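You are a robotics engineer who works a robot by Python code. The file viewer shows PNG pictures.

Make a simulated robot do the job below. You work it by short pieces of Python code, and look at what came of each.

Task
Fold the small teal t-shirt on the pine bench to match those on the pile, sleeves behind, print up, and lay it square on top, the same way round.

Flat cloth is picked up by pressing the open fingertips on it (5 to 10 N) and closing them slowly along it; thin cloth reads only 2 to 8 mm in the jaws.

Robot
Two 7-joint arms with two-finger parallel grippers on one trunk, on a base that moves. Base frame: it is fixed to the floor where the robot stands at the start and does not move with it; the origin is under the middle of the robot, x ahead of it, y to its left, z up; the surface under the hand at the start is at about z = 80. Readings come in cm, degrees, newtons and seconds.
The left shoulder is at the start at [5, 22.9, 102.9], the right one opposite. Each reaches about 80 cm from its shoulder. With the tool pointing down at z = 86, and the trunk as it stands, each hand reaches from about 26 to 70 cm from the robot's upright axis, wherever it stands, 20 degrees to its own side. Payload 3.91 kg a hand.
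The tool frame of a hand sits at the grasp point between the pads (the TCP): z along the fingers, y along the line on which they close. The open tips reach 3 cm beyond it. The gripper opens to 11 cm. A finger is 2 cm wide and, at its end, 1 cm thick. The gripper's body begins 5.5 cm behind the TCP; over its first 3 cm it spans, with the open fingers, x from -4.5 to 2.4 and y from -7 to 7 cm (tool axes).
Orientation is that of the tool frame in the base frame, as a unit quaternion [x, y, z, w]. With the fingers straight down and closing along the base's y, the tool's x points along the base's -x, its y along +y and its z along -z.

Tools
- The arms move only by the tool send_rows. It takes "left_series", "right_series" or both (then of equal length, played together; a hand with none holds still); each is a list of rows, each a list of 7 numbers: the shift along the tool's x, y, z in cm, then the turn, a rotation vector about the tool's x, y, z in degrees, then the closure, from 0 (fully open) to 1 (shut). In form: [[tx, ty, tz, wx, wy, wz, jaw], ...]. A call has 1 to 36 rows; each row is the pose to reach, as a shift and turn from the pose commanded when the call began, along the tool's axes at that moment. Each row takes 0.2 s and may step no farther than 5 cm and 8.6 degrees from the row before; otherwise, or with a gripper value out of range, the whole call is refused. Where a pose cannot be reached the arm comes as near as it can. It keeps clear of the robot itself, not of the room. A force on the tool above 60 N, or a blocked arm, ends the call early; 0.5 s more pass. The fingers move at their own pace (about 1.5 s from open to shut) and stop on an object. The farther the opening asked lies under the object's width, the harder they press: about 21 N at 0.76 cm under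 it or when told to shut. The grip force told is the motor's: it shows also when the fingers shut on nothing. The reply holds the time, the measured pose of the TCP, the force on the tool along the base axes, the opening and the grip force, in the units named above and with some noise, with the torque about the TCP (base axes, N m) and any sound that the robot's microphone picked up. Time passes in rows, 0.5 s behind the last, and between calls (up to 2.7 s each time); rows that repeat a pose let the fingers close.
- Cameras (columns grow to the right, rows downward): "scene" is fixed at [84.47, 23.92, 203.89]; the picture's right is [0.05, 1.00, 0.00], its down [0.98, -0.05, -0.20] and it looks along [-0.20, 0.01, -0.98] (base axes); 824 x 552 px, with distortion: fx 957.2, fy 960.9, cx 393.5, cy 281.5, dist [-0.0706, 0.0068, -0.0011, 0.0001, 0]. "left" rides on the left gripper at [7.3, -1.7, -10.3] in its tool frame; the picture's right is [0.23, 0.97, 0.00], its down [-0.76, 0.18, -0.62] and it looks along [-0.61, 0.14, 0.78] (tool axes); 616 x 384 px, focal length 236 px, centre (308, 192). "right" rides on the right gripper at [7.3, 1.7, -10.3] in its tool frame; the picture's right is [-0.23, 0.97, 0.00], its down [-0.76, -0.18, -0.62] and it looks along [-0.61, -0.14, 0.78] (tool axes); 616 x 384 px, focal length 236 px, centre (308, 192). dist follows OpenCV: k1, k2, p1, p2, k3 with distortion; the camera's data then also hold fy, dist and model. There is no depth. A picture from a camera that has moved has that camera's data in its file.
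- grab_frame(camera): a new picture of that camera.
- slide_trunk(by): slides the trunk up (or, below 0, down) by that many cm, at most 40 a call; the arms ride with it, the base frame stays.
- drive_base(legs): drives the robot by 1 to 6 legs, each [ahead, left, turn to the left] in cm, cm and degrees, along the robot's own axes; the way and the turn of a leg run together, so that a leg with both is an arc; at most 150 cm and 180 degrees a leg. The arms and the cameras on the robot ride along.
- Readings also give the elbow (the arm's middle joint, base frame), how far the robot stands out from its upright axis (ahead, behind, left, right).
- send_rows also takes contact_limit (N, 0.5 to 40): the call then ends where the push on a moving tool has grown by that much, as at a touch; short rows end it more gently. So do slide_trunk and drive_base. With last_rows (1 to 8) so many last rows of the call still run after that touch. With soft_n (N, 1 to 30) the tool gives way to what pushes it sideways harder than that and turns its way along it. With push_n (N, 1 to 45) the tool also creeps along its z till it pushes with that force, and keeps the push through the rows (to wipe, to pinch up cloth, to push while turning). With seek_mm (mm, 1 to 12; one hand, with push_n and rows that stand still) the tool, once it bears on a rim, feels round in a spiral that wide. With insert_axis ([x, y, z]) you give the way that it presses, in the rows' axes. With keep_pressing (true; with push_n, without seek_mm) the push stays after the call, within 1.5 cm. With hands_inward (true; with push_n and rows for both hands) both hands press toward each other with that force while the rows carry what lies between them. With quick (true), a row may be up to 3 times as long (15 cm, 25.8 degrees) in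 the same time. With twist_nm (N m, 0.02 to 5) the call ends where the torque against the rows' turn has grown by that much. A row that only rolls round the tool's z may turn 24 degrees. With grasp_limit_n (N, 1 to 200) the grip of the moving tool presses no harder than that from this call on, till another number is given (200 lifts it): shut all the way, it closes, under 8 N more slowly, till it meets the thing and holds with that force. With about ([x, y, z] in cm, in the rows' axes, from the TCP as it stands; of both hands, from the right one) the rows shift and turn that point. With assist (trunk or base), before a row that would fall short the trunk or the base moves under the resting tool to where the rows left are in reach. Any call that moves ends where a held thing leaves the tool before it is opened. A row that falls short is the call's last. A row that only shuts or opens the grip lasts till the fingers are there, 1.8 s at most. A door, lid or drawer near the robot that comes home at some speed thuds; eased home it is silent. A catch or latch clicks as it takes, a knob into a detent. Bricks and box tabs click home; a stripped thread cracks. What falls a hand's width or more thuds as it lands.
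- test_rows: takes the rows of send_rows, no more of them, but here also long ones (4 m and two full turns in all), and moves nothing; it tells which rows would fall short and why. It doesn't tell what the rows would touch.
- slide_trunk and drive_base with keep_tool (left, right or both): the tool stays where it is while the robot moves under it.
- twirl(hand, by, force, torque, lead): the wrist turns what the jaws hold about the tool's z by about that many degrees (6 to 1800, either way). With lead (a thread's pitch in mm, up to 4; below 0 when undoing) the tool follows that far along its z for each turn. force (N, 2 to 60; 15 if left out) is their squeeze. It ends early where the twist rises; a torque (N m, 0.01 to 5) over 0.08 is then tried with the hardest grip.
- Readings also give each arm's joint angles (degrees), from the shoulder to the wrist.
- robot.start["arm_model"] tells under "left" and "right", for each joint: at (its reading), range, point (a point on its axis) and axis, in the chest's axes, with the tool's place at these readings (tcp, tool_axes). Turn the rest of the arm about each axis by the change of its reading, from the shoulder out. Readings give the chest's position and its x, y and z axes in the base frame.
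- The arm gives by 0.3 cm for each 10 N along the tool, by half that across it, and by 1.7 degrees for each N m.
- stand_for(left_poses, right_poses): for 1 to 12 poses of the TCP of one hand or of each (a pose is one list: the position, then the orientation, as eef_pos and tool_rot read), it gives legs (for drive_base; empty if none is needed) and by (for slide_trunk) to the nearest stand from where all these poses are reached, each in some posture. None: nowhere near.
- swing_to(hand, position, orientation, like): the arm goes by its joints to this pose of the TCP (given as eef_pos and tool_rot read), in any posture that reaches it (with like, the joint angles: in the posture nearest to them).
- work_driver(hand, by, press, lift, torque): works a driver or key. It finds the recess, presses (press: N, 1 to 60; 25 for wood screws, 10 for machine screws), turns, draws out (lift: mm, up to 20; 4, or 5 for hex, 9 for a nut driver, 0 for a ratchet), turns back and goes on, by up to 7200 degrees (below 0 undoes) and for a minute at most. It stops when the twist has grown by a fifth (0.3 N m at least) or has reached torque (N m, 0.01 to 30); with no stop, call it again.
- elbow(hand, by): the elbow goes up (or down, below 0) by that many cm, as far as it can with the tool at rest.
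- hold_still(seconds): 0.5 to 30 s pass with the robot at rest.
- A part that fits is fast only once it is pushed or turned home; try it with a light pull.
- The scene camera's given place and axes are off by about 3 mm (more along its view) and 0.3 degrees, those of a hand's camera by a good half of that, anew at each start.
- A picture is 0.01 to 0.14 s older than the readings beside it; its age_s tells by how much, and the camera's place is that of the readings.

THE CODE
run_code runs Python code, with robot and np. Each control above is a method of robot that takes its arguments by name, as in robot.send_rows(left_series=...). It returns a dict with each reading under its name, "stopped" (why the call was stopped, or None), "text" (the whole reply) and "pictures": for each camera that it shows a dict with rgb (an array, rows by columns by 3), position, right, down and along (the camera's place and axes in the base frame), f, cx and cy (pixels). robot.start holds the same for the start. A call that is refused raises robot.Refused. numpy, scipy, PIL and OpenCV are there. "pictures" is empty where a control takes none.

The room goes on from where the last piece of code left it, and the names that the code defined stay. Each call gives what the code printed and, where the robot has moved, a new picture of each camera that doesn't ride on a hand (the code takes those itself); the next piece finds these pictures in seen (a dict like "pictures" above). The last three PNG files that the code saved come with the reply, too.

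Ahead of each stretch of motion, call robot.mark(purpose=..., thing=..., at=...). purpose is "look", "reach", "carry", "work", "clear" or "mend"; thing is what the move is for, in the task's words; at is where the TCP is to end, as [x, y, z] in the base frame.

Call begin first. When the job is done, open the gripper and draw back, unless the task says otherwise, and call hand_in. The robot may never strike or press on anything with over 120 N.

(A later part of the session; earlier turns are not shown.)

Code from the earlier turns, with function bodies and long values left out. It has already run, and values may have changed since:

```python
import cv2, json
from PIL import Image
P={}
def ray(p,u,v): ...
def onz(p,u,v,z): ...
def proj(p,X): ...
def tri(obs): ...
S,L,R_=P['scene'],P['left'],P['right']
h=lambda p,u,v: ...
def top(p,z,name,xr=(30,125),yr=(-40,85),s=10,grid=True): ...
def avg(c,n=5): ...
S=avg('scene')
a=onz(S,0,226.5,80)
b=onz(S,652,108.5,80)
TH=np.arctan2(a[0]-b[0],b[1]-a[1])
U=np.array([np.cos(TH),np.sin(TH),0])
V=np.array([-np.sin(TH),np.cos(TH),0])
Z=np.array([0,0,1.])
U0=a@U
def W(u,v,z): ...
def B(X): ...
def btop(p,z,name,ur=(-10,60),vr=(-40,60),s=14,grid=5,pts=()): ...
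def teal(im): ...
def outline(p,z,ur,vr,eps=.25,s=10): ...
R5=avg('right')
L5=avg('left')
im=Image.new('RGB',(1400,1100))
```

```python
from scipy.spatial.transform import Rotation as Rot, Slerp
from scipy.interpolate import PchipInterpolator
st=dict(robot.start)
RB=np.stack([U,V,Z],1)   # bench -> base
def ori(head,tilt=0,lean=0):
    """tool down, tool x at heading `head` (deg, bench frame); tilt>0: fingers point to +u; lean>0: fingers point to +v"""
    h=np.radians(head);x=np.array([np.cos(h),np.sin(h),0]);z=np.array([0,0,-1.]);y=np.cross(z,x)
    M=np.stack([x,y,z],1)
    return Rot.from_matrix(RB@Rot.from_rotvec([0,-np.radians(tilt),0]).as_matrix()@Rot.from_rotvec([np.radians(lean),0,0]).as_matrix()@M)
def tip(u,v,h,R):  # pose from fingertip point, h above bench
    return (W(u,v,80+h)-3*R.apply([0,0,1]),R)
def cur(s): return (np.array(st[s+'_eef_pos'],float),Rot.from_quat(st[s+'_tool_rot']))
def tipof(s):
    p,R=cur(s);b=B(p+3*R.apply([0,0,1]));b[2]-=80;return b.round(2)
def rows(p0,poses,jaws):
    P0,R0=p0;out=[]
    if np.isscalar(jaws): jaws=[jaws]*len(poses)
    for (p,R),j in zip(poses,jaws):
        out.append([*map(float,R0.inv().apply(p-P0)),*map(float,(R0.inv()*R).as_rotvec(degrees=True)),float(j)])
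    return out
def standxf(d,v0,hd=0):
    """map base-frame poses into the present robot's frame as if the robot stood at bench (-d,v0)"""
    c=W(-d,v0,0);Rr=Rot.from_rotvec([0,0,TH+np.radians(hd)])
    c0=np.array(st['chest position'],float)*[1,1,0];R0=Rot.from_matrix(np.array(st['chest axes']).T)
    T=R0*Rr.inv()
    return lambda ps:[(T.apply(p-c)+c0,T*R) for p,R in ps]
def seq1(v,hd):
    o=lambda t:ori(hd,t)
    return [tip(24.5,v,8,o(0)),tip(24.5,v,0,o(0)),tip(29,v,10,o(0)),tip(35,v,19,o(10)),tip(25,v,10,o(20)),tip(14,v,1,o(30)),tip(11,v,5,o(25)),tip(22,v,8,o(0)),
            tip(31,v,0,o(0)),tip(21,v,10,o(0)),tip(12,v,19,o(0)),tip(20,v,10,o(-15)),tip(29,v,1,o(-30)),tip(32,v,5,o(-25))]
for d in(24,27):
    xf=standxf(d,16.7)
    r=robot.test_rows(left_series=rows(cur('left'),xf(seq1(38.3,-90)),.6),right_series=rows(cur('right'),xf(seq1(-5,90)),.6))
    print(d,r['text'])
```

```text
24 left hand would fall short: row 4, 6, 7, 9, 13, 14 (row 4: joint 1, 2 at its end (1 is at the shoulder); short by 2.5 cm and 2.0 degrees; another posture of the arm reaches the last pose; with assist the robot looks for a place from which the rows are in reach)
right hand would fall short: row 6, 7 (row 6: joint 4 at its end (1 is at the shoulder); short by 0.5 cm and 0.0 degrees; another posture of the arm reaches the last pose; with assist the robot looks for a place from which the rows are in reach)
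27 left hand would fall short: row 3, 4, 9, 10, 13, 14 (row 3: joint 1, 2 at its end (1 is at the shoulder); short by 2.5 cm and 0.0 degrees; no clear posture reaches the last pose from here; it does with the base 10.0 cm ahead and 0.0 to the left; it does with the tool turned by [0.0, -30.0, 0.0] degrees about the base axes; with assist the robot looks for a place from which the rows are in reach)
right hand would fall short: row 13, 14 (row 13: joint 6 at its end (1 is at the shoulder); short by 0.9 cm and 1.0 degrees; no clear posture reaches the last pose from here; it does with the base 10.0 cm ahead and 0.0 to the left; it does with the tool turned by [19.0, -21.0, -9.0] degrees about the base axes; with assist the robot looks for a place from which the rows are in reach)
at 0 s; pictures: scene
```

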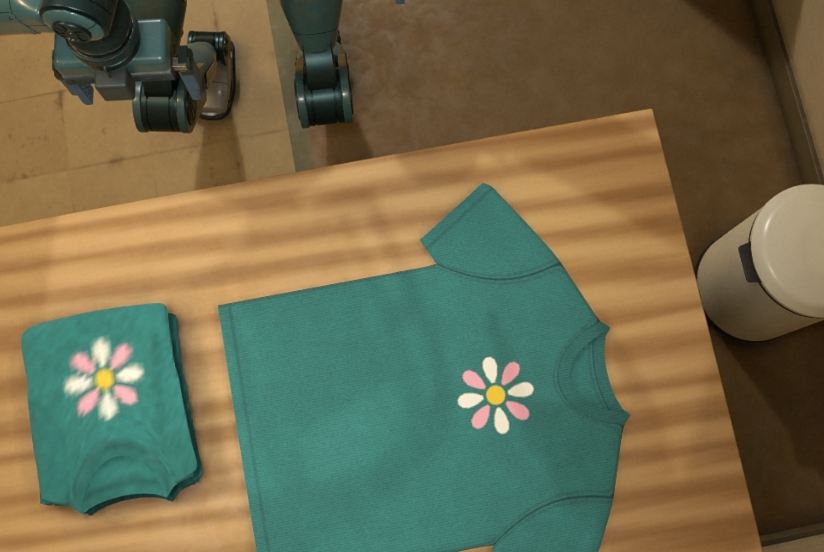

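```python
from scipy.optimize import least_squares
AM=robot.start['arm_model']
def rotm(a,t):
    K=np.array([[0,-a[2],a[1]],[a[2],0,-a[0]],[-a[1],a[0],0]]);return np.eye(3)+np.sin(t)*K+(1-np.cos(t))*K@K
for s in AM:
    m=AM[s];m['A']=np.array(m['axis']);m['A']/=np.linalg.norm(m['A'],axis=1)[:,None];m['P']=np.array(m['point']);m['R']=Rot.from_matrix(np.array(m['tool_axes']).T).as_matrix();m['rg']=np.array(m['range'])
def fk(s,q,full=False):
    m=AM[s];Rm=np.eye(3);t=np.zeros(3);ps=[];ax=[]
    for i in range(7):
        ps.append(Rm@m['P'][i]+t);ax.append(Rm@m['A'][i])
        Ri=rotm(m['A'][i],np.radians(q[i]-m['at'][i]));t=Rm@(m['P'][i]-Ri@m['P'][i])+t;Rm=Rm@Ri
    p=Rm@np.array(m['tcp'])+t;Rr=Rm@m['R']
    return (p,Rr,np.array(ps),np.array(ax)) if full else (p,Rr)
def ik(s,p,Rm,q0,wm=1.):
    rg=AM[s]['rg'];mid=rg.mean(1);half=(rg[:,1]-rg[:,0])/2
    def f(q):
        a,b=fk(s,q);return np.r_[(a-p)*3,Rot.from_matrix(b@Rm.T).as_rotvec()*100,wm*((q-mid)/half)**4]
    r=least_squares(f,np.clip(q0,rg[:,0]+.1,rg[:,1]-.1),bounds=(rg[:,0],rg[:,1]),x_scale=50,max_nfev=60)
    return r.x,np.linalg.norm(r.fun[:6])/3
def tochest(ps,d,v0,zt,hd=0):
    c=W(-d,v0,zt);Rr=Rot.from_rotvec([0,0,TH+np.radians(hd)]).inv()
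    return [(Rr.apply(p-c),(Rr*R).as_matrix()) for p,R in ps]
def chain(s,ps,q0,pr=True):
    q=np.array(q0,float);out=[]
    for p,Rm in ps:
        q,e=ik(s,p,Rm,q);rg=AM[s]['rg'];mg=np.minimum(q-rg[:,0],rg[:,1]-q);out.append((q,e,mg.min()))
        if pr: print(q.round().astype(int),'err %.2f'%e,'margin %.0f j%d'%(mg.min(),mg.argmin()+1),'elb',fk(s,q,True)[2][3].round())
    return out
for d,zt in[(24,103),(25,113),(24,121)]:
    print(d,zt);chain('left',tochest(seq1(38.3,-90),d,16.7,zt),[60,60,-40,80,70,90,-50])
print(AM['right']['at'])
chain('right',tochest(seq1(-5,90),25,16.7,113),AM['right']['at'])
```

```text
24 103
[ 110   44 -105   95  -76   88  -41] err 0.00 margin 27 j6 elb [27. 43.  8.]
[  97   45 -101   97  -86   83  -39] err 0.00 margin 32 j6 elb [28. 43.  2.]
[ 111   37 -107   81  -73   89  -48] err 0.00 margin 26 j6 elb [29. 40.  9.]
[ 118   30 -106   66  -73   90  -56] err 0.00 margin 25 j6 elb [30. 37. 12.]
[109  53 -98 112 -94  82 -30] err 0.00 margin 32 j4 elb [24. 46.  6.]
[  87   66  -95  144 -126   81   -9] err 0.40 margin 0 j4 elb [19. 50. -1.]
[ 103   66  -98  144 -107   83  -11] err 1.62 margin 0 j4 elb [19. 50.  3.]
[ 111   47 -105  102  -76   88  -37] err 0.00 margin 27 j6 elb [26. 44.  8.]
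[  96   36 -101   78  -84   83  -49] err 0.00 margin 32 j6 elb [31. 40.  2.]
[ 115   48 -106  103  -73   89  -37] err 0.00 margin 26 j6 elb [25. 44.  9.]
[ 133   53 -106  116  -59   97  -29] err 0.00 margin 18 j6 elb [20. 47. 13.]
[ 116   41 -113   91  -60   95  -44] err 0.00 margin 20 j6 elb [27. 42. 10.]
[  95   15 -117   37  -56  107  -71] err 0.01 margin 8 j6 elb [35. 29.  2.]
[  97   10 -115   26  -59  111  -76] err 0.02 margin 4 j6 elb [36. 27.  3.]
25 113
[  94   44 -100   94  -88   82  -40] err 0.00 margin 33 j6 elb [29. 43.  1.]
[ 81  42 -97  90 -97  77 -41] err 0.00 margin 38 j6 elb [29. 42. -4.]
[  96   38 -101   81  -84   83  -48] err 0.00 margin 32 j6 elb [31. 40.  2.]
[ 105   33 -101   72  -84   84  -52] err 0.00 margin 31 j6 elb [31. 38.  6.]
[  91   52  -95  112 -109   76  -28] err 0.00 margin 32 j4 elb [25. 46.  0.]
[  63   63  -92  136 -148   75   -8] err 0.01 margin 8 j4 elb [19. 50. -7.]
[  73   66  -94  143 -134   80   -8] err 0.01 margin 1 j4 elb [19. 50. -4.]
[  94   47 -100  100  -89   82  -37] err 0.00 margin 33 j6 elb [28. 44.  1.]
[ 81  33 -96  70 -93  77 -52] err 0.00 margin 38 j6 elb [32. 38. -4.]
[  97   48 -101  103  -87   83  -36] err 0.00 margin 32 j6 elb [27. 45.  2.]
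[ 116   56 -104  122  -74   89  -26] err 0.00 margin 22 j4 elb [22. 48.  8.]
[ 100   41 -108   91  -71   89  -44] err 0.00 margin 26 j6 elb [29. 42.  4.]
[  79    4 -100   10  -78  107  -83] err 0.25 margin 8 j6 elb [35. 23. -6.]
[ 83   3 -98   9 -80 106 -84] err 0.62 margin 7 j4 elb [36. 23. -4.]
24 121
[ 81  44 -97  93 -98  77 -39] err 0.00 margin 38 j6 elb [28. 43. -4.]
[  69   40  -94   86 -105   72  -42] err 0.00 margin 43 j6 elb [28. 41. -9.]
[ 84  38 -97  81 -93  78 -46] err 0.00 margin 37 j6 elb [30. 41. -3.]
[ 94  36 -97  77 -92  79 -48] err 0.00 margin 36 j6 elb [31. 40.  2.]
[  77   52  -94  111 -121   70  -25] err 0.00 margin 33 j4 elb [25. 46. -5.]
[  48   60  -92  128 -162   69   -6] err 0.01 margin 2 j5 elb [ 18.  49. -12.]
[  54   63  -92  137 -152   75   -7] err 0.01 margin 7 j4 elb [18. 50. -9.]
[ 80  47 -97 100 -99  77 -36] err 0.00 margin 38 j6 elb [27. 44. -4.]
[  71   31  -93   65 -100   72  -53] err 0.00 margin 43 j6 elb [31. 37. -9.]
[ 83  48 -98 103 -97  79 -34] err 0.00 margin 36 j6 elb [27. 45. -3.]
[ 100   59 -101  127  -88   85  -23] err 0.00 margin 17 j4 elb [23. 48.  3.]
[  87   42 -103   91  -81   85  -43] err 0.00 margin 30 j6 elb [29. 42. -2.]
[ 71   3 -98   8 -82  99 -85] err 1.30 margin 6 j4 elb [ 34.  22. -10.]
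[ 75   3 -93   8 -86  99 -85] err 1.12 margin 6 j4 elb [35. 22. -8.]
[108.61, 12.48, -69.73, 82.68, -73.27, 115.15, -102.55]
[  94   44 -100   94  -88   82  -41] err 0.00 margin 33 j6 elb [ 29. -43.   1.]
[ 81  43 -97  90 -97  77 -41] err 0.00 margin 38 j6 elb [ 29. -42.  -4.]
[  96   38 -101   81  -84   83  -48] err 0.00 margin 32 j6 elb [ 31. -40.   2.]
[ 105   33 -101   72  -84   84  -52] err 0.00 margin 31 j6 elb [ 31. -38.   6.]
[  91   53  -95  112 -109   76  -28] err 0.00 margin 32 j4 elb [ 25. -46.   0.]
[  63   64  -92  136 -148   75   -8] err 0.01 margin 8 j4 elb [ 19. -50.  -7.]
[  73   66  -93  143 -134   80   -8] err 0.01 margin 1 j4 elb [ 19. -50.  -4.]
[  94   47 -100  100  -89   82  -37] err 0.00 margin 33 j6 elb [ 28. -44.   1.]
[ 81  33 -96  70 -93  77 -52] err 0.00 margin 38 j6 elb [ 32. -38.  -4.]
[  97   48 -101  103  -87   83  -36] err 0.00 margin 32 j6 elb [ 27. -45.   2.]
[ 116   57 -104  122  -74   89  -26] err 0.00 margin 22 j4 elb [ 22. -48.   8.]
[ 100   41 -108   91  -71   89  -44] err 0.00 margin 26 j6 elb [ 29. -42.   4.]
[  79    4 -101   11  -77  107  -83] err 0.24 margin 8 j6 elb [ 35. -23.  -6.]
[ 83   3 -98   9 -80 106 -84] err 0.61 margin 7 j4 elb [ 36. -23.  -4.]
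at 0 s; pictures: none, as the robot has not moved
```

```python
def op3(side,um=21.5,vm=17.7,sp=7.3):
    sg=1 if side=='right' else -1
    g=[tip(um+sg*sp,vm,8,ori(0,-sg*8)),tip(um+sg*sp,vm,0,ori(0,-sg*8)),tip(um+sg*sp,vm,30,ori(0,-sg*8))]
    l=[tip(u,-21.3-sg*sp,h,ori(-90,t,sg*8)) for u,h,t in[(30,32,10),(39,30,30),(28,17,40),(17,6.5,50),(12,10,50)]]
    return g,l
for d,zt in[(25,103),(25,110)]:
  for s in['left','right']:
    g,l=op3(s);print(d,zt,s)
    chain(s,tochest(g,d,16.7,zt)+tochest(l,d,-21.3,zt),[94,44,-100,94,-88,82,0])
```

```text
25 103 left
[ 114   18 -102  109  -78   79   89] err 0.00 margin 35 j4 elb [33. 30. 12.]
[ 101   17 -103  110  -92   78   93] err 0.00 margin 34 j4 elb [35. 30.  5.]
[ 140   14 -100   85  -49   95   69] err 0.00 margin 20 j6 elb [25. 28. 23.]
[ 130   11 -106   51  -55   96  -51] err 0.00 margin 19 j6 elb [29. 27. 19.]
[120  14 -94  55 -81  81 -50] err 0.00 margin 34 j6 elb [31. 28. 15.]
[ 112   35  -95  111 -108   73  -12] err 0.00 margin 33 j4 elb [30. 39. 10.]
[ 106   33 -111  141 -142   83   24] err 0.01 margin 3 j4 elb [31. 38.  7.]
[ 122   25 -112  144 -126   81   33] err 2.61 margin 0 j4 elb [30. 34. 14.]
25 103 right
[ 104   -2 -105   47  -63   94   47] err 0.00 margin 21 j2 elb [ 35. -20.   7.]
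[  94   -1 -102   49  -73   89   49] err 0.00 margin 22 j2 elb [ 36. -20.   2.]
[ 126  -18 -147   14  -14  115   29] err 2.64 margin 0 j6 elb [ 30. -12.  16.]
[ 131   11 -108   51  -53   96  129] err 0.00 margin 19 j6 elb [ 29. -27.  20.]
[121  14 -96  55 -80  81 130] err 0.00 margin 34 j6 elb [ 31. -28.  16.]
[  91   33  -70  111 -119   90  161] err 0.01 margin 11 j7 elb [ 32. -38.   1.]
[  55   32  -65  141 -158  105  166] err 0.02 margin 3 j4 elb [ 28. -38. -15.]
[  63   26  -65  144 -150  115  172] err 2.77 margin 0 j4 elb [ 31. -35. -12.]
25 110 left
[ 102   18 -103  111  -90   78   93] err 0.00 margin 33 j4 elb [35. 30.  6.]
[  89   17 -104  108 -104   77   94] err 0.00 margin 36 j4 elb [35. 30. -1.]
[133  16 -99  96 -57  88  76] err 0.00 margin 27 j6 elb [27. 30. 20.]
[ 124   18 -103   66  -62   89  -43] err 0.00 margin 26 j6 elb [30. 31. 16.]
[113  19 -93  67 -88  76 -43] err 0.00 margin 39 j6 elb [33. 31. 12.]
[ 103   35  -98  114 -119   71   -7] err 0.00 margin 30 j4 elb [31. 39.  6.]
[  95   31 -118  138 -157   83   27] err 0.01 margin 6 j4 elb [32. 37.  1.]
[ 109   21 -123  144 -146   86   41] err 1.90 margin 0 j4 elb [33. 32.  9.]
25 110 right
[  95   -1 -102   49  -72   89   49] err 0.00 margin 22 j2 elb [ 36. -20.   2.]
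[ 85  -2 -99  46 -82  86  48] err 0.00 margin 21 j2 elb [ 36. -20.  -3.]
[ 115  -16 -106   16  -56  114   34] err 0.12 margin 1 j6 elb [ 32. -13.  12.]
[ 126   18 -107   66  -59   87  136] err 0.00 margin 28 j6 elb [ 30. -30.  17.]
[114  19 -94  67 -88  76 137] err 0.00 margin 35 j7 elb [ 32. -31.  12.]
[  73   31  -64  114 -133   92  158] err 0.01 margin 14 j7 elb [ 32. -37.  -7.]
[  55   37  -77  138 -164   94  172] err 1.42 margin 0 j5 elb [ 26. -40. -14.]
[  54   31  -74  144 -164  108  172] err 2.17 margin 0 j4 elb [ 28. -37. -16.]
at 0 s; pictures: none, as the robot has not moved
```

```python
def upd(r,show=True):
    for k,v in r.items():
        if k not in('pictures','text'): st[k]=v
    if show:
        print('t',r.get('time_s'),'stopped',r.get('stopped'),'chest',st['chest position'],'base',st['robot x, y, heading'])
        for s in('left','right'):
            print(' ',s,'tip',tipof(s),'F',(np.array(st[s+'_ft_force'])@RB).round(1),'gap',st[s+'_finger_gap'],'grip',st[s+'_grip_force'],'q',st[s+'_joint angles'])
        extra=[l for l in r['text'].split('\n') if not l.split(':')[0] in r]
        if extra: print('  ',extra)
    return r
def leg_to(d,v0,hd=0):
    c0=np.array(st['chest position'],float)[:2];ax=np.array(st['chest axes'])[0];h0=np.arctan2(ax[1],ax[0])
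    dth=TH+np.radians(hd)-h0;D=W(-d,v0,0)[:2]-c0
    a=-(h0+dth/2);k=np.sinc(dth/2/np.pi)
    e=np.array([[np.cos(a),-np.sin(a)],[np.sin(a),np.cos(a)]])@D/k
    return [float(e[0]),float(e[1]),float(np.degrees(dth))]
lg=leg_to(25.5,16.7);print(lg)
robot.mark(purpose='reach',thing='teal t-shirt',at=list(map(float,tip(24.5,38.3,0,ori(-90))[0])))
upd(robot.drive_base(legs=[lg]))
upd(robot.slide_trunk(by=7))
print(B(st['chest position']),st['chest axes'],st['stands out'])
```

```text
[18.37344190271581, 17.996915889663466, 7.807000371243118]
t 2.5 stopped None chest [17.28, 19.26, 102.91] base [17.23, 19.12, 8.0]
  left tip [ 6.51 50.14 25.77] F [ 0.2 -0.2  0.3] gap 11.0 grip 0.1 q [-1.3, 122.4, 30.9, 110.2, -48.4, 102.1, -145.5]
  right tip [16.33 14.88 24.77] F [ 0.1 -0.   0.2] gap 11.0 grip 0.0 q [108.6, 12.5, -69.7, 82.7, -73.3, 115.1, -102.5]
t 3.9 stopped None chest [17.31, 19.29, 109.89] base [17.25, 19.16, 8.0]
  left tip [ 6.55 50.19 32.71] F [-0.1 -0.2  0.1] gap 11.0 grip 0.0 q [-1.2, 122.4, 30.8, 110.3, -48.4, 102.0, -145.5]
  right tip [16.35 14.89 31.72] F [-0.1  0.1  0.1] gap 11.0 grip 0.0 q [108.6, 12.6, -69.8, 82.8, -73.2, 115.1, -102.5]
[-25.28227457  16.75987394 109.89      ] [[0.9906, 0.137, -0.0001], [-0.137, 0.9906, -0.0001], [0.0001, 0.0001, 1.0]] [46.0, 30.0, 56.0, 35.0]
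at 4 s; pictures: scene
```

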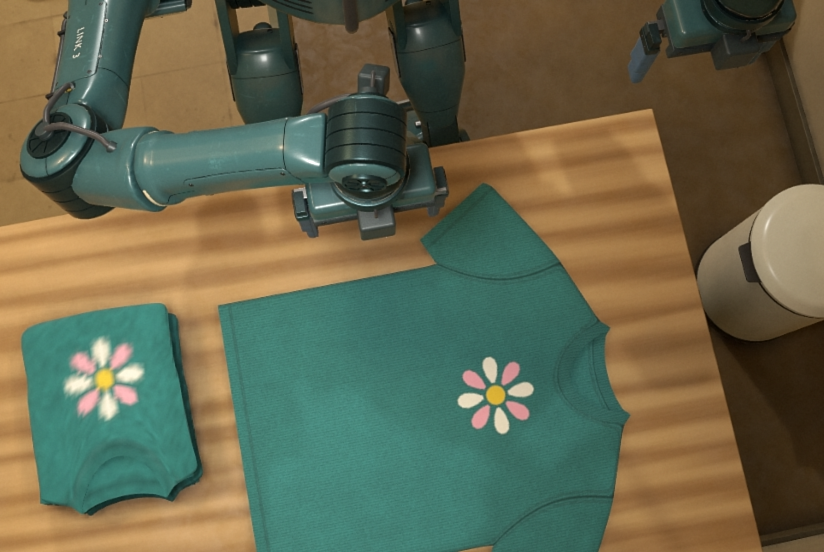

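```python
def chestT(): return np.array(st['chest position'],float),np.array(st['chest axes'],float).T
def inchest(ps):
    c,Rc=chestT();return [(Rc.T@(p-c),Rc.T@R.as_matrix()) for p,R in ps]
pre=tip(24.45,38.3,12,ori(-90))
qL=chain('left',inchest([pre]),[94,44,-100,94,-88,82,-40])[0][0]
q0=np.array(st['left_joint angles']);c,Rc=chestT()
for a in np.linspace(0,1,9):
    p,Rm,ps,_=fk('left',q0+(qL-q0)*a,True);print(B(c+Rc@p).round(1),Rm[:,2].round(2),B(c+Rc@ps[3]).round())
r=robot.test_rows(left_series=rows(cur('left'),[pre],.6),right_series=rows(cur('right'),[tip(24.45,-5,12,ori(90))],.6));print(r['text'])
```

```text
[ 105   43 -104   93  -79   86  -42] err 0.00 margin 29 j6 elb [28. 43.  6.]
[  6.5  50.2 115.7] [-0.01 -0.   -1.  ] [-18.  65. 127.]
[  6.9  55.6 113.1] [ 0.05 -0.16 -0.99] [-21.  68. 122.]
[  8.   58.3 108.8] [ 0.09 -0.31 -0.95] [-21.  70. 117.]
[ 10.4  57.9 103.9] [ 0.08 -0.43 -0.9 ] [-19.  71. 112.]
[13.7 54.6 99.8] [ 0.04 -0.5  -0.87] [-15.  70. 108.]
[17.  49.5 96.9] [-0.02 -0.5  -0.87] [-10.  69. 106.]
[19.8 44.  95.2] [-0.08 -0.41 -0.91] [ -5.  66. 107.]
[22.1 39.9 94.5] [-0.08 -0.24 -0.97] [  0.  63. 111.]
[24.5 38.3 95. ] [ 0.  0. -1.] [  3.  59. 116.]
every row is in reach
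at 4 s; pictures: scene
```

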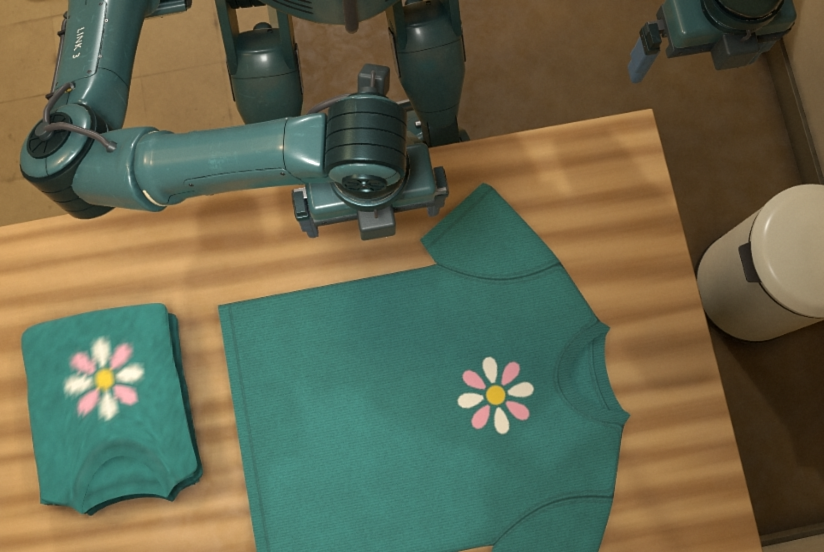

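```python
def spline(p0,wps,ts,dt=.2,ease=True):
    """smooth poses through waypoints (base poses) at times ts"""
    ps=[p0]+list(wps);T=np.r_[0,ts];n=int(round(T[-1]/dt));t=np.arange(1,n+1)*dt;t[-1]=T[-1]
    if ease:
        a=t/T[-1];e=.22;vm=1/(1-e)
        t=T[-1]*np.where(a<e,vm*a*a/(2*e),np.where(a>1-e,1-vm*(1-a)**2/(2*e),vm*(a-e/2)))
    tp=np.array([(p+3*R.apply([0,0,1]))@RB for p,R in ps]);X=PchipInterpolator(T,tp)(t)@RB.T
    Rs=Slerp(T,Rot.concatenate([R for p,R in ps]))(np.clip(t,0,T[-1]))
    return [(X[i]-3*Rs[i].apply([0,0,1]),Rs[i]) for i in range(n)]
def chk(rw):
    a=np.array([[0]*7]+rw,float);d=np.linalg.norm(np.diff(a[:,:3],axis=0),axis=1).max()
    Rs=Rot.from_rotvec(a[:,3:6],degrees=True);g=np.degrees((Rs[:-1].inv()*Rs[1:]).magnitude()).max();return len(rw),round(d,2),round(g,2)
def go(L=None,R=None,jl=None,jr=None,test=False,p0=None,**kw):
    a={}
    if L is not None: a['left_series']=rows(p0['left'] if p0 else cur('left'),L,jl)
    if R is not None: a['right_series']=rows(p0['right'] if p0 else cur('right'),R,jr)
    print({k:chk(v) for k,v in a.items()})
    t=robot.test_rows(**a)['text']
    if test or 'every row is in reach' not in t: print('TEST:',t);return None
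    return upd(robot.send_rows(**a,**kw))
def jaw(g): return 1-g/11
def hands(name='hands.png',k=1.5):
    global HP
    HP={c:robot.grab_frame(camera=c)['pictures'][c] for c in('left','right')}
    im=np.vstack([HP['left']['rgb'][:290],HP['right']['rgb'][:290]])
    Image.fromarray(im).resize((int(616*2),int(580*2)),Image.LANCZOS).save(name)
robot.mark(purpose='reach',thing='teal t-shirt, near fold line at shoulder and hem',at=list(map(float,tip(24.45,38.3,0,ori(-90))[0])))
upd(robot.swing_to(hand='left',position=list(map(float,pre[0])),orientation=list(map(float,pre[1].as_quat())),like=list(map(float,qL))))
Lp=spline(cur('left'),[tip(24.45,38.3,2,ori(-90))],[3.0])
Rp=spline(cur('right'),[tip(23.8,-3.5,11,ori(100)),tip(24.45,-5,2,ori(90))],[2.1,3.0])
go(Lp,Rp,jaw(4.6),jaw(4.6))
hands()
```

```text
t 8.4 stopped None chest [17.31, 19.29, 109.91] base [17.25, 19.16, 8.0]
  left tip [24.54 38.38 11.95] F [-0.2 -0.2  0. ] gap 11.0 grip 0.1 q [103.6, 43.0, -101.9, 92.6, -80.3, 87.2, -41.8]
  right tip [16.32 14.91 31.75] F [-0.1  0.1  0. ] gap 11.0 grip 0.0 q [108.7, 12.5, -69.8, 82.7, -73.2, 115.1, -102.5]
{'left_series': (15, np.float64(0.85), np.float64(0.02)), 'right_series': (15, np.float64(4.08), np.float64(9.75))}
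Traceback (most recent call last):
  File "code9", line 32, in <module>
    go(Lp,Rp,jaw(4.6),jaw(4.6))
    ~~^^^^^^^^^^^^^^^^^^^^^^^^^
  File "code9", line 21, in go
    return upd(robot.send_rows(**a,**kw))
               ~~~~~~~~~~~~~~~^^^^^^^^^^
Refused: row 4 steps farther than a row can; nothing moved
at 8 s; pictures: scene
```

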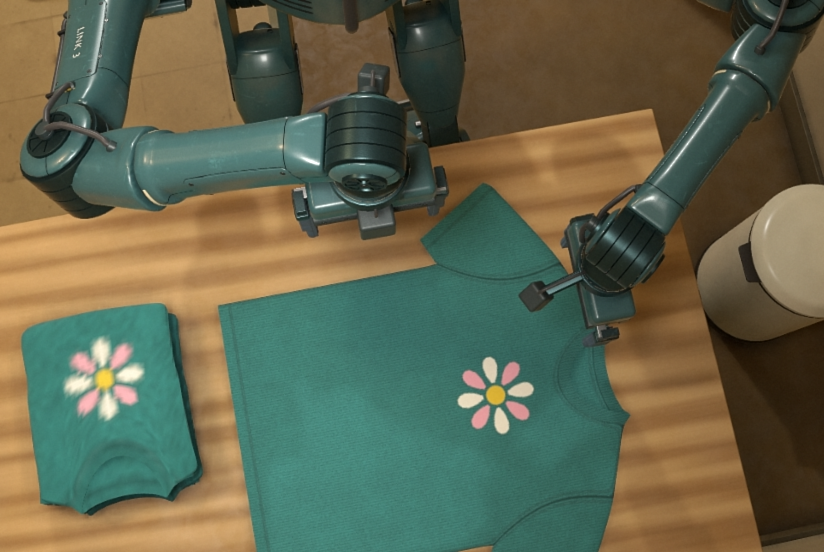

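```python
Lp=spline(cur('left'),[tip(24.45,38.3,2,ori(-90))],[3.4])
Rp=spline(cur('right'),[tip(23.8,-3.5,11,ori(106)),tip(24.45,-5,2,ori(90))],[2.4,3.4])
go(Lp,Rp,jaw(4.6),jaw(4.6))
hands()
```

```text
{'left_series': (17, np.float64(0.75), np.float64(0.01)), 'right_series': (17, np.float64(3.51), np.float64(7.89))}
t 12.1 stopped None chest [17.3, 19.28, 109.92] base [17.25, 19.16, 8.0]
  left tip [24.46 38.25  2.04] F [0.2 0.5 0.5] gap 4.58 grip 0.1 q [93.5, 42.2, -105.5, 92.2, -87.9, 76.8, -40.6]
  right tip [24.47 -5.03  2.03] F [0.  0.1 0.3] gap 4.6 grip 0.1 q [92.4, 42.9, -104.1, 92.1, -88.5, 77.7, -40.9]
at 12 s; pictures: scene, hands.png
```

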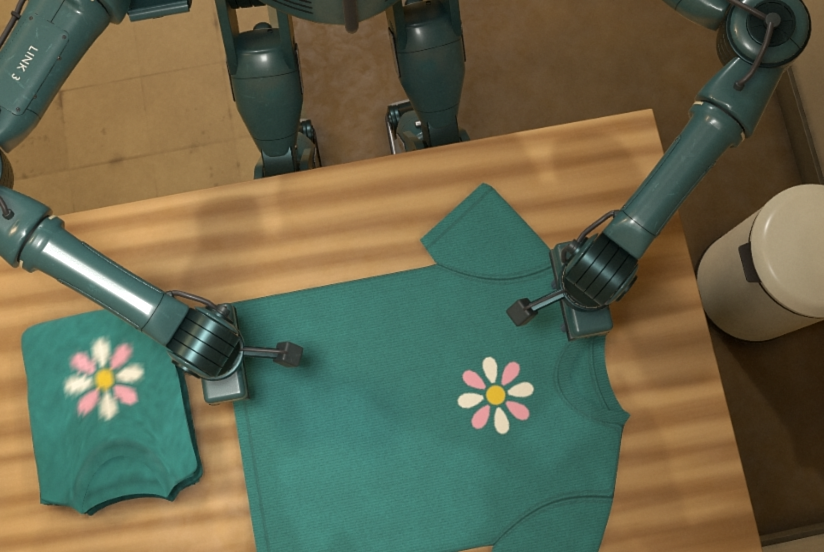

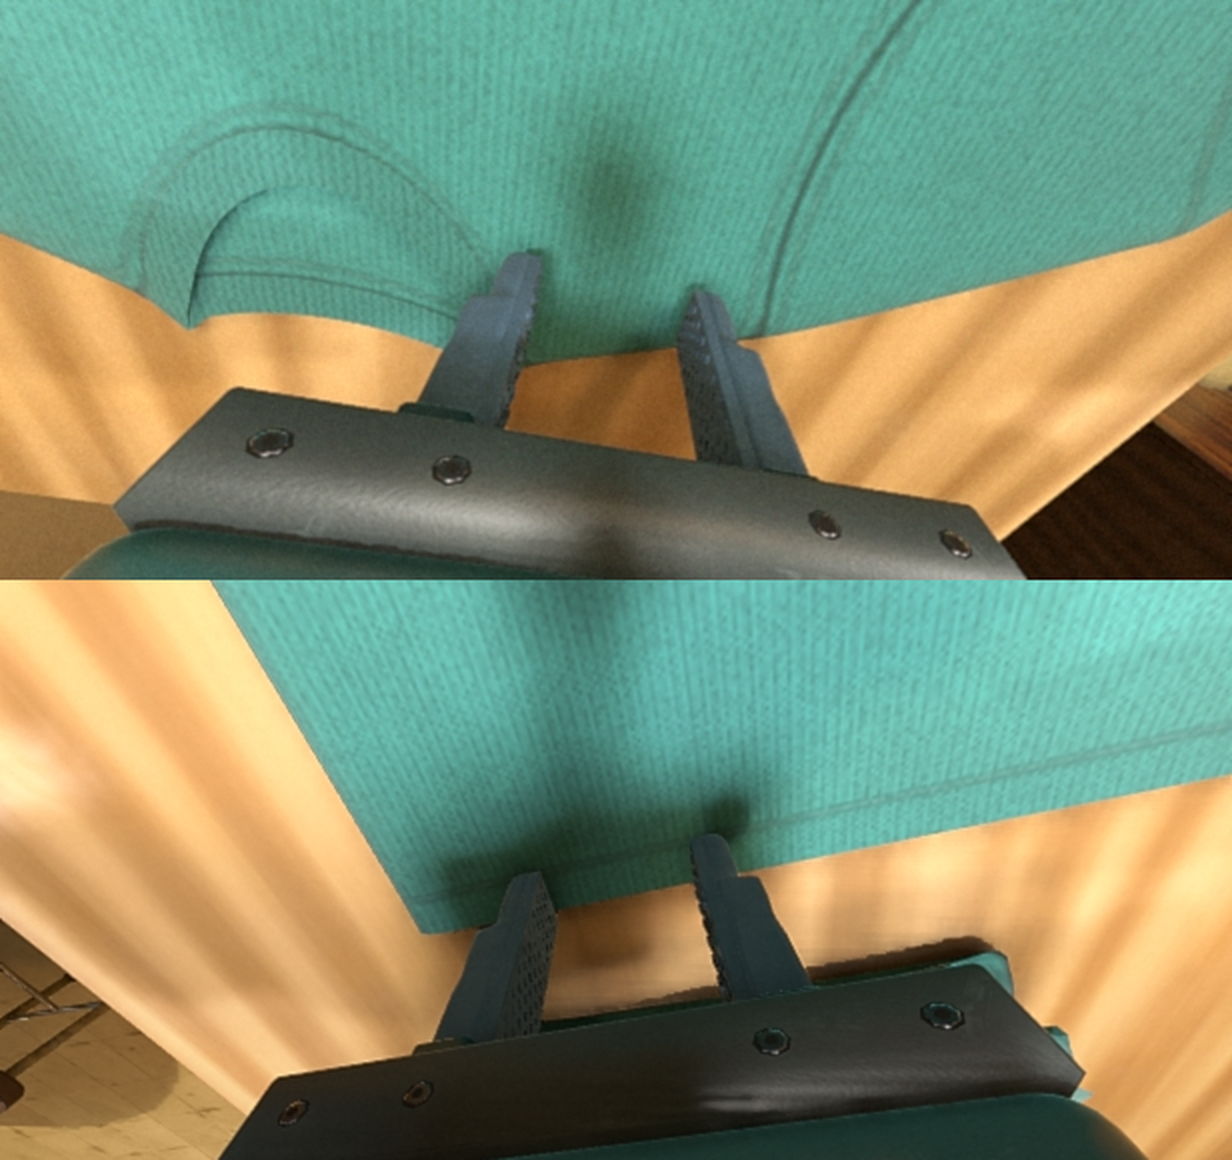

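```python
btop(HP['left'],80.3,'hl.png',(10,45),(26,50),30,grid=2,pts=[tipof('left')[:2]])
btop(HP['right'],80.3,'hr.png',(10,45),(-14,10),30,grid=2,pts=[tipof('right')[:2]])
a=np.hstack([np.array(Image.open('hr.png')),np.array(Image.open('hl.png'))]);Image.fromarray(a).save('h.png')
import os;os.remove('hl.png');os.remove('hr.png')
```

```text
at 12 s; pictures: h.png
```

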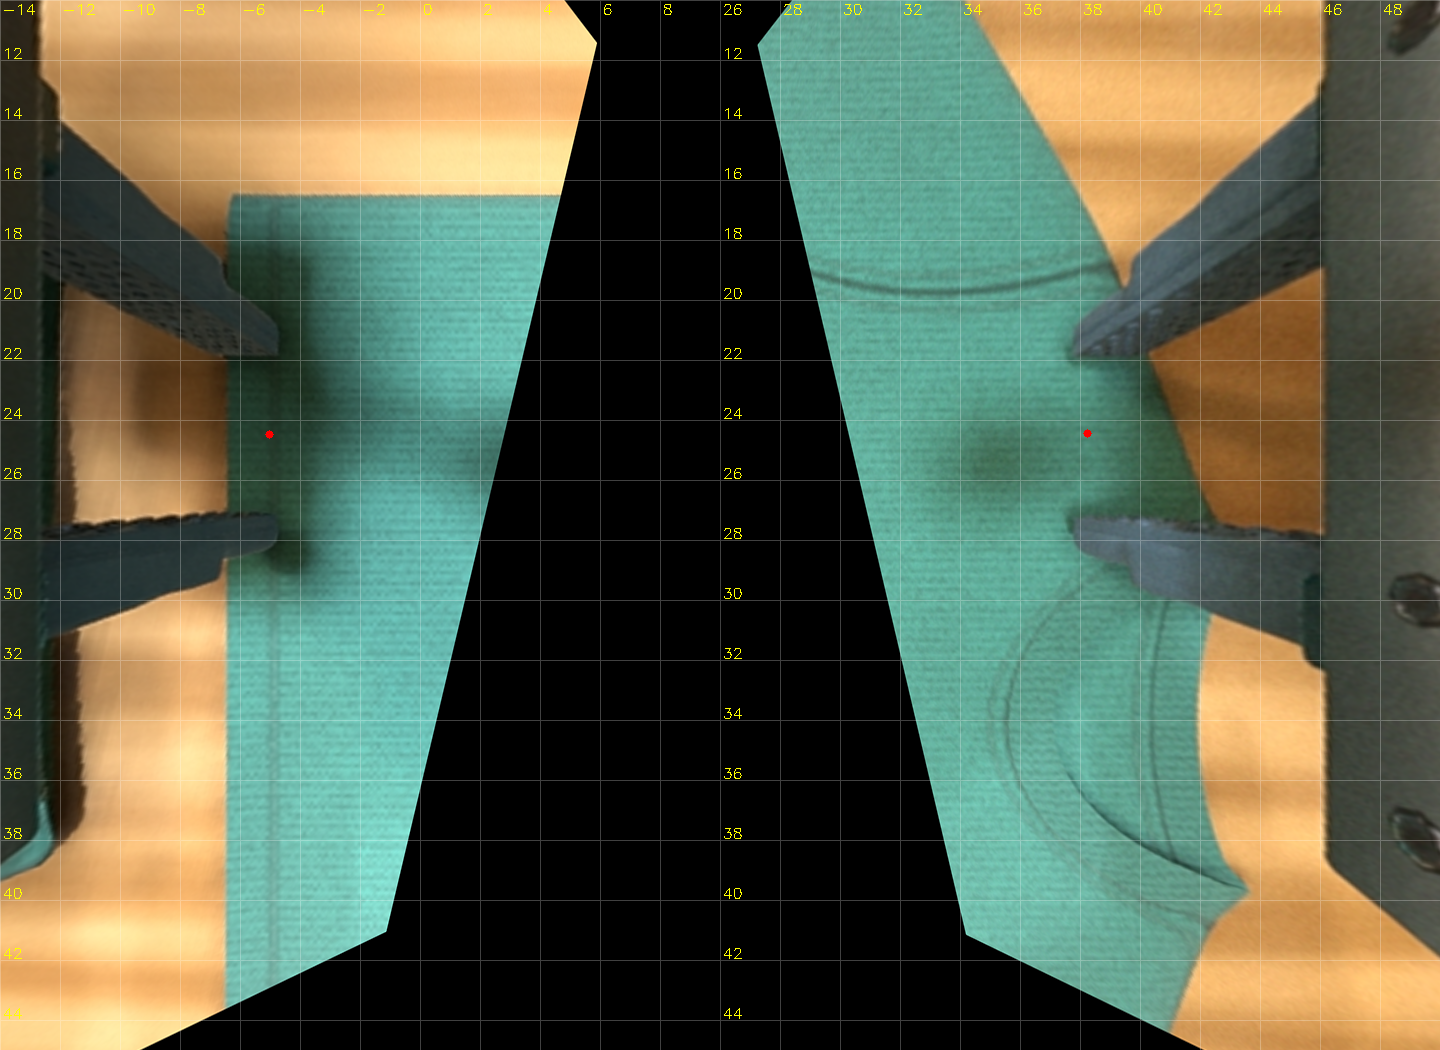

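```python
j0=jaw(4.6)
Lp=spline(cur('left'),[tip(24.45,38.3,.9,ori(-90))],[.4],ease=False);Rp=spline(cur('right'),[tip(24.7,-4.8,.9,ori(90))],[.4],ease=False)
Lp+=[Lp[-1]]*6;Rp+=[Rp[-1]]*6
r=go(Lp,Rp,j0,j0,push_n=7,keep_pressing=True)
def close_rows(j0,n=10,hold=3): return [[0,0,0,0,0,0,float(j0+(1-j0)*(i+1)/n)] for i in range(n)]+[[0,0,0,0,0,0,1.]]*hold
fz=[st[s+'_ft_force'][2] for s in('left','right')];print(fz)
if min(np.abs(fz))>4.5:
    upd(robot.send_rows(left_series=close_rows(j0),right_series=close_rows(j0),push_n=7))
hands()
```

```text
{'left_series': (8, np.float64(0.57), np.float64(0.03)), 'right_series': (8, np.float64(0.59), np.float64(0.12))}
t 13.9 stopped None chest [17.22, 19.25, 109.91] base [17.25, 19.16, 8.0]
  left tip [24.38 38.24  0.05] F [-0.6  1.1  7.6] gap 4.58 grip 0.0 q [91.2, 41.8, -106.1, 91.4, -89.4, 74.7, -40.6]
  right tip [24.69 -4.76  0.49] F [-0.9 -0.9  6.4] gap 4.6 grip 0.0 q [90.7, 42.0, -104.5, 91.2, -90.1, 75.9, -41.1]
[7.6, 6.4]
t 23.3 stopped None chest [17.21, 19.26, 109.91] base [17.25, 19.15, 8.0]
  left tip [24.41 38.21  0.06] F [0.1 0.4 7. ] gap 0.52 grip 4.8 q [91.1, 41.8, -105.9, 91.3, -89.4, 74.6, -40.8]
  right tip [24.69 -4.73  0.5 ] F [-1.  -0.6  7.5] gap 0.34 grip 20.8 q [90.5, 42.1, -104.2, 91.3, -90.3, 75.8, -40.9]
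at 23 s; pictures: scene, hands.png
```

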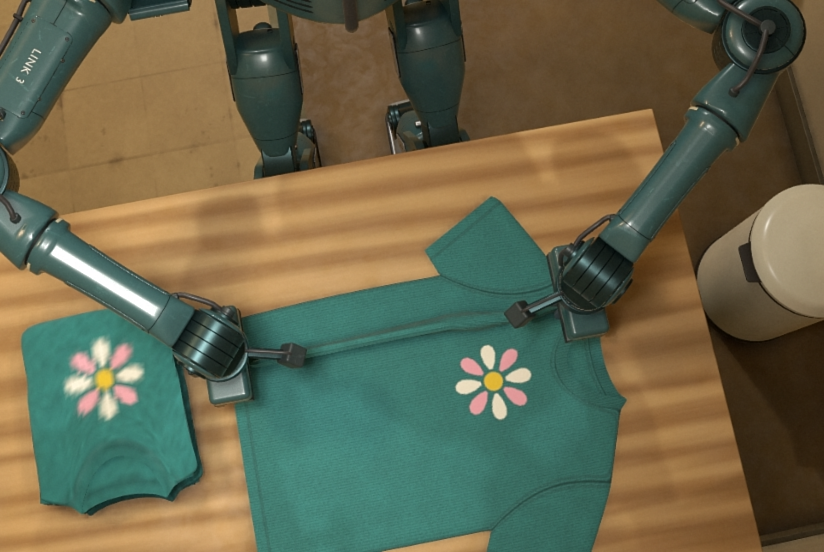

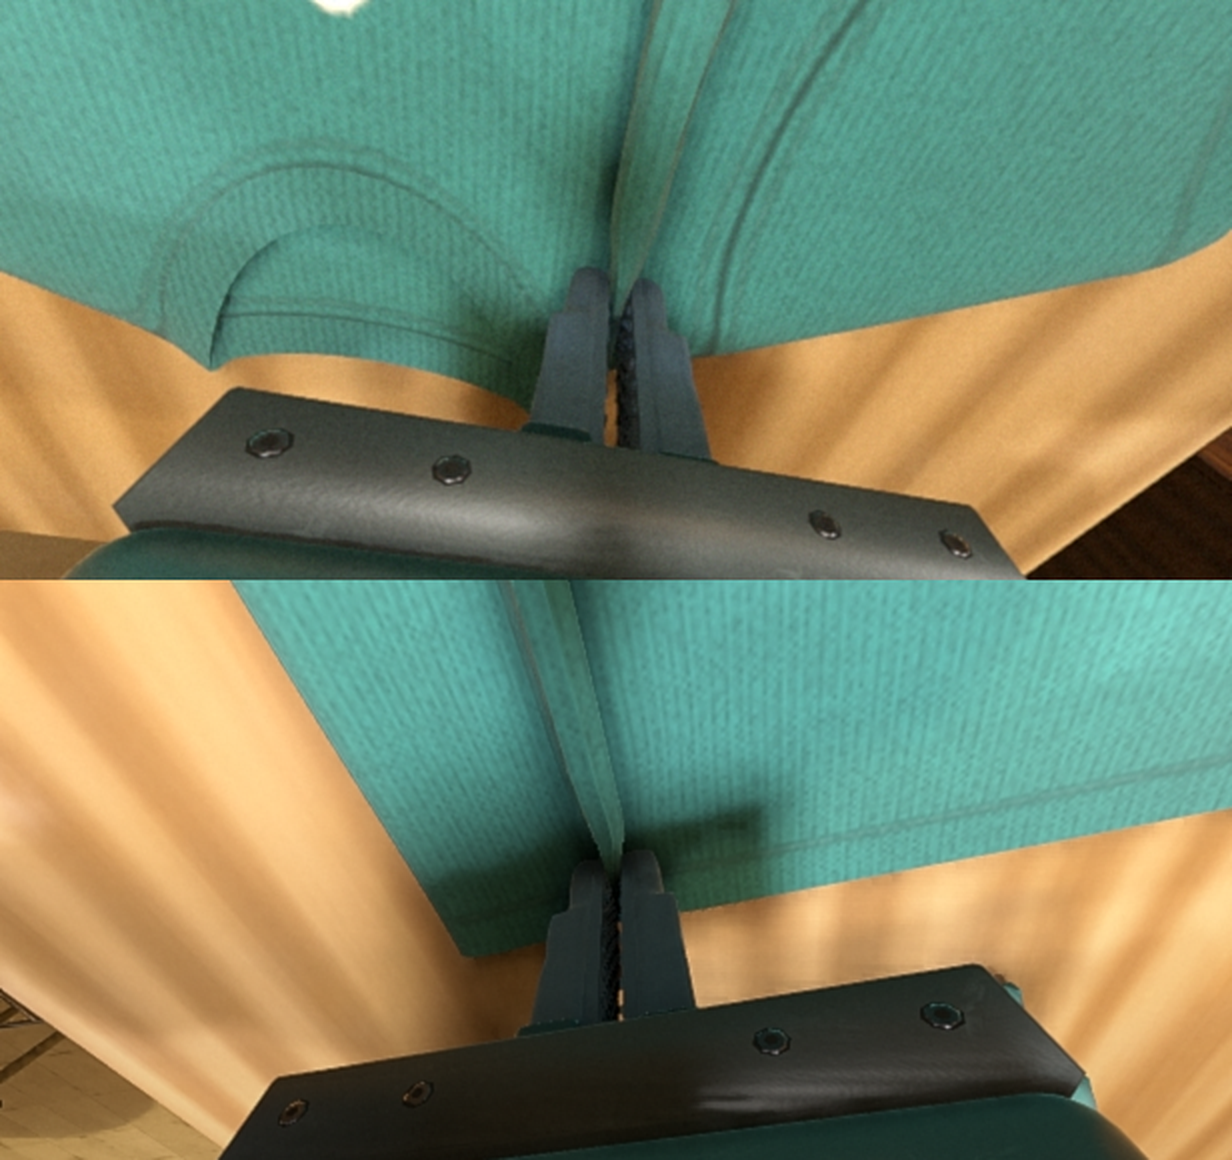

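```python
vL,vR=38.35,-4.85;dzR=.45;duR=.25
def both(wps,ts,vl=None,vr=None,ease=True):
    vl=vL if vl is None else vl;vr=vR if vr is None else vr
    Lp=spline(cur('left'),[tip(u,vl,h,ori(-90,t)) for u,h,t in wps],ts,ease=ease)
    Rp=spline(cur('right'),[tip(u+duR,vr,h+dzR,ori(90,t)) for u,h,t in wps],ts,ease=ease)
    return Lp,Rp
robot.mark(purpose='work',thing='teal t-shirt, fold the near side and sleeve behind',at=list(map(float,tip(32,vL,19,ori(-90))[0])))
Lp,Rp=both([(25.3,5,0),(28.5,13,0),(32,19,0)],[.9,2.2,3.4])
go(Lp,Rp,1,1)
hands()
```

```text
{'left_series': (17, np.float64(1.77), np.float64(0.07)), 'right_series': (17, np.float64(1.77), np.float64(0.15))}
t 27.0 stopped None chest [17.3, 19.27, 109.92] base [17.25, 19.16, 8.0]
  left tip [31.98 38.35 18.63] F [ 0.   0.  -0.2] gap 0.52 grip 3.8 q [105.1, 30.6, -96.6, 65.7, -78.7, 96.5, -55.0]
  right tip [32.35 -4.78 19.03] F [0.2 0.7 0.2] gap 0.34 grip 20.8 q [104.6, 29.8, -95.2, 63.8, -79.5, 97.8, -56.1]
at 27 s; pictures: scene, hands.png
```

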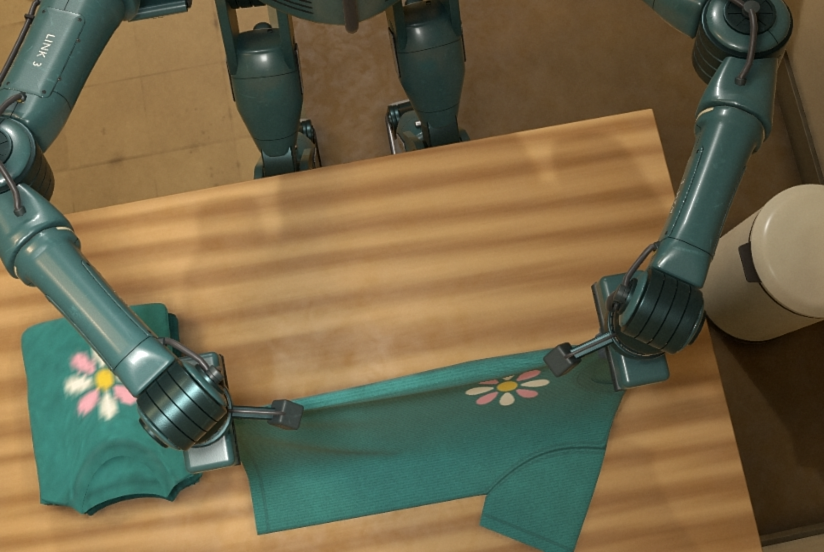

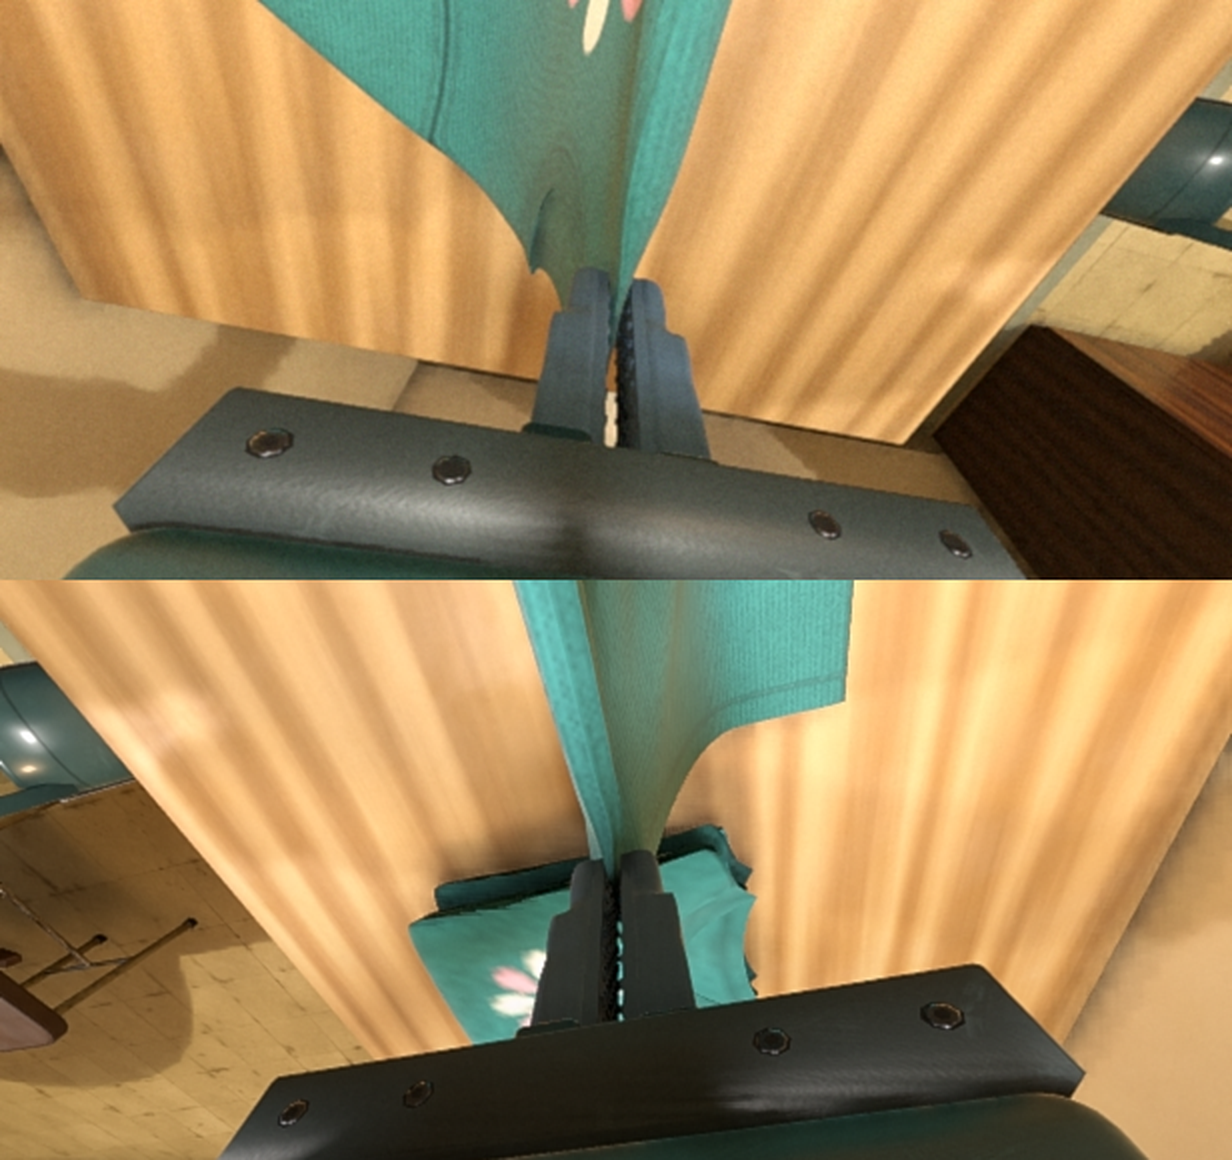

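```python
print(B(onz(seen['scene'],258,533,80.1)))
robot.mark(purpose='work',thing='teal t-shirt, fold the near side and sleeve behind',at=list(map(float,tip(13.8,vL,1,ori(-90,22))[0])))
Lp,Rp=both([(28,15.8,3),(21.5,8.8,12),(16,2.6,20),(13.8,1.0,22)],[.9,2.4,3.7,4.4])
go(Lp,Rp,1,1)
hands()
```

```text
[45.80236358 -5.90981426 80.1       ]
{'left_series': (22, np.float64(1.85), np.float64(1.58)), 'right_series': (22, np.float64(1.85), np.float64(1.58))}
t 31.7 stopped None chest [17.3, 19.28, 110.0] base [17.25, 19.16, 8.0]
  left tip [13.86 38.44  1.  ] F [ 0.  -0.6  0.2] gap 0.52 grip 4.4 q [91.3, 60.9, -111.6, 134.3, -126.5, 70.4, -8.5]
  right tip [14.07 -4.85  1.46] F [ 0.4  0.4 -0.1] gap 0.34 grip 21.7 q [90.5, 60.9, -109.7, 134.4, -126.2, 71.9, -8.3]
at 32 s; pictures: scene, hands.png
```

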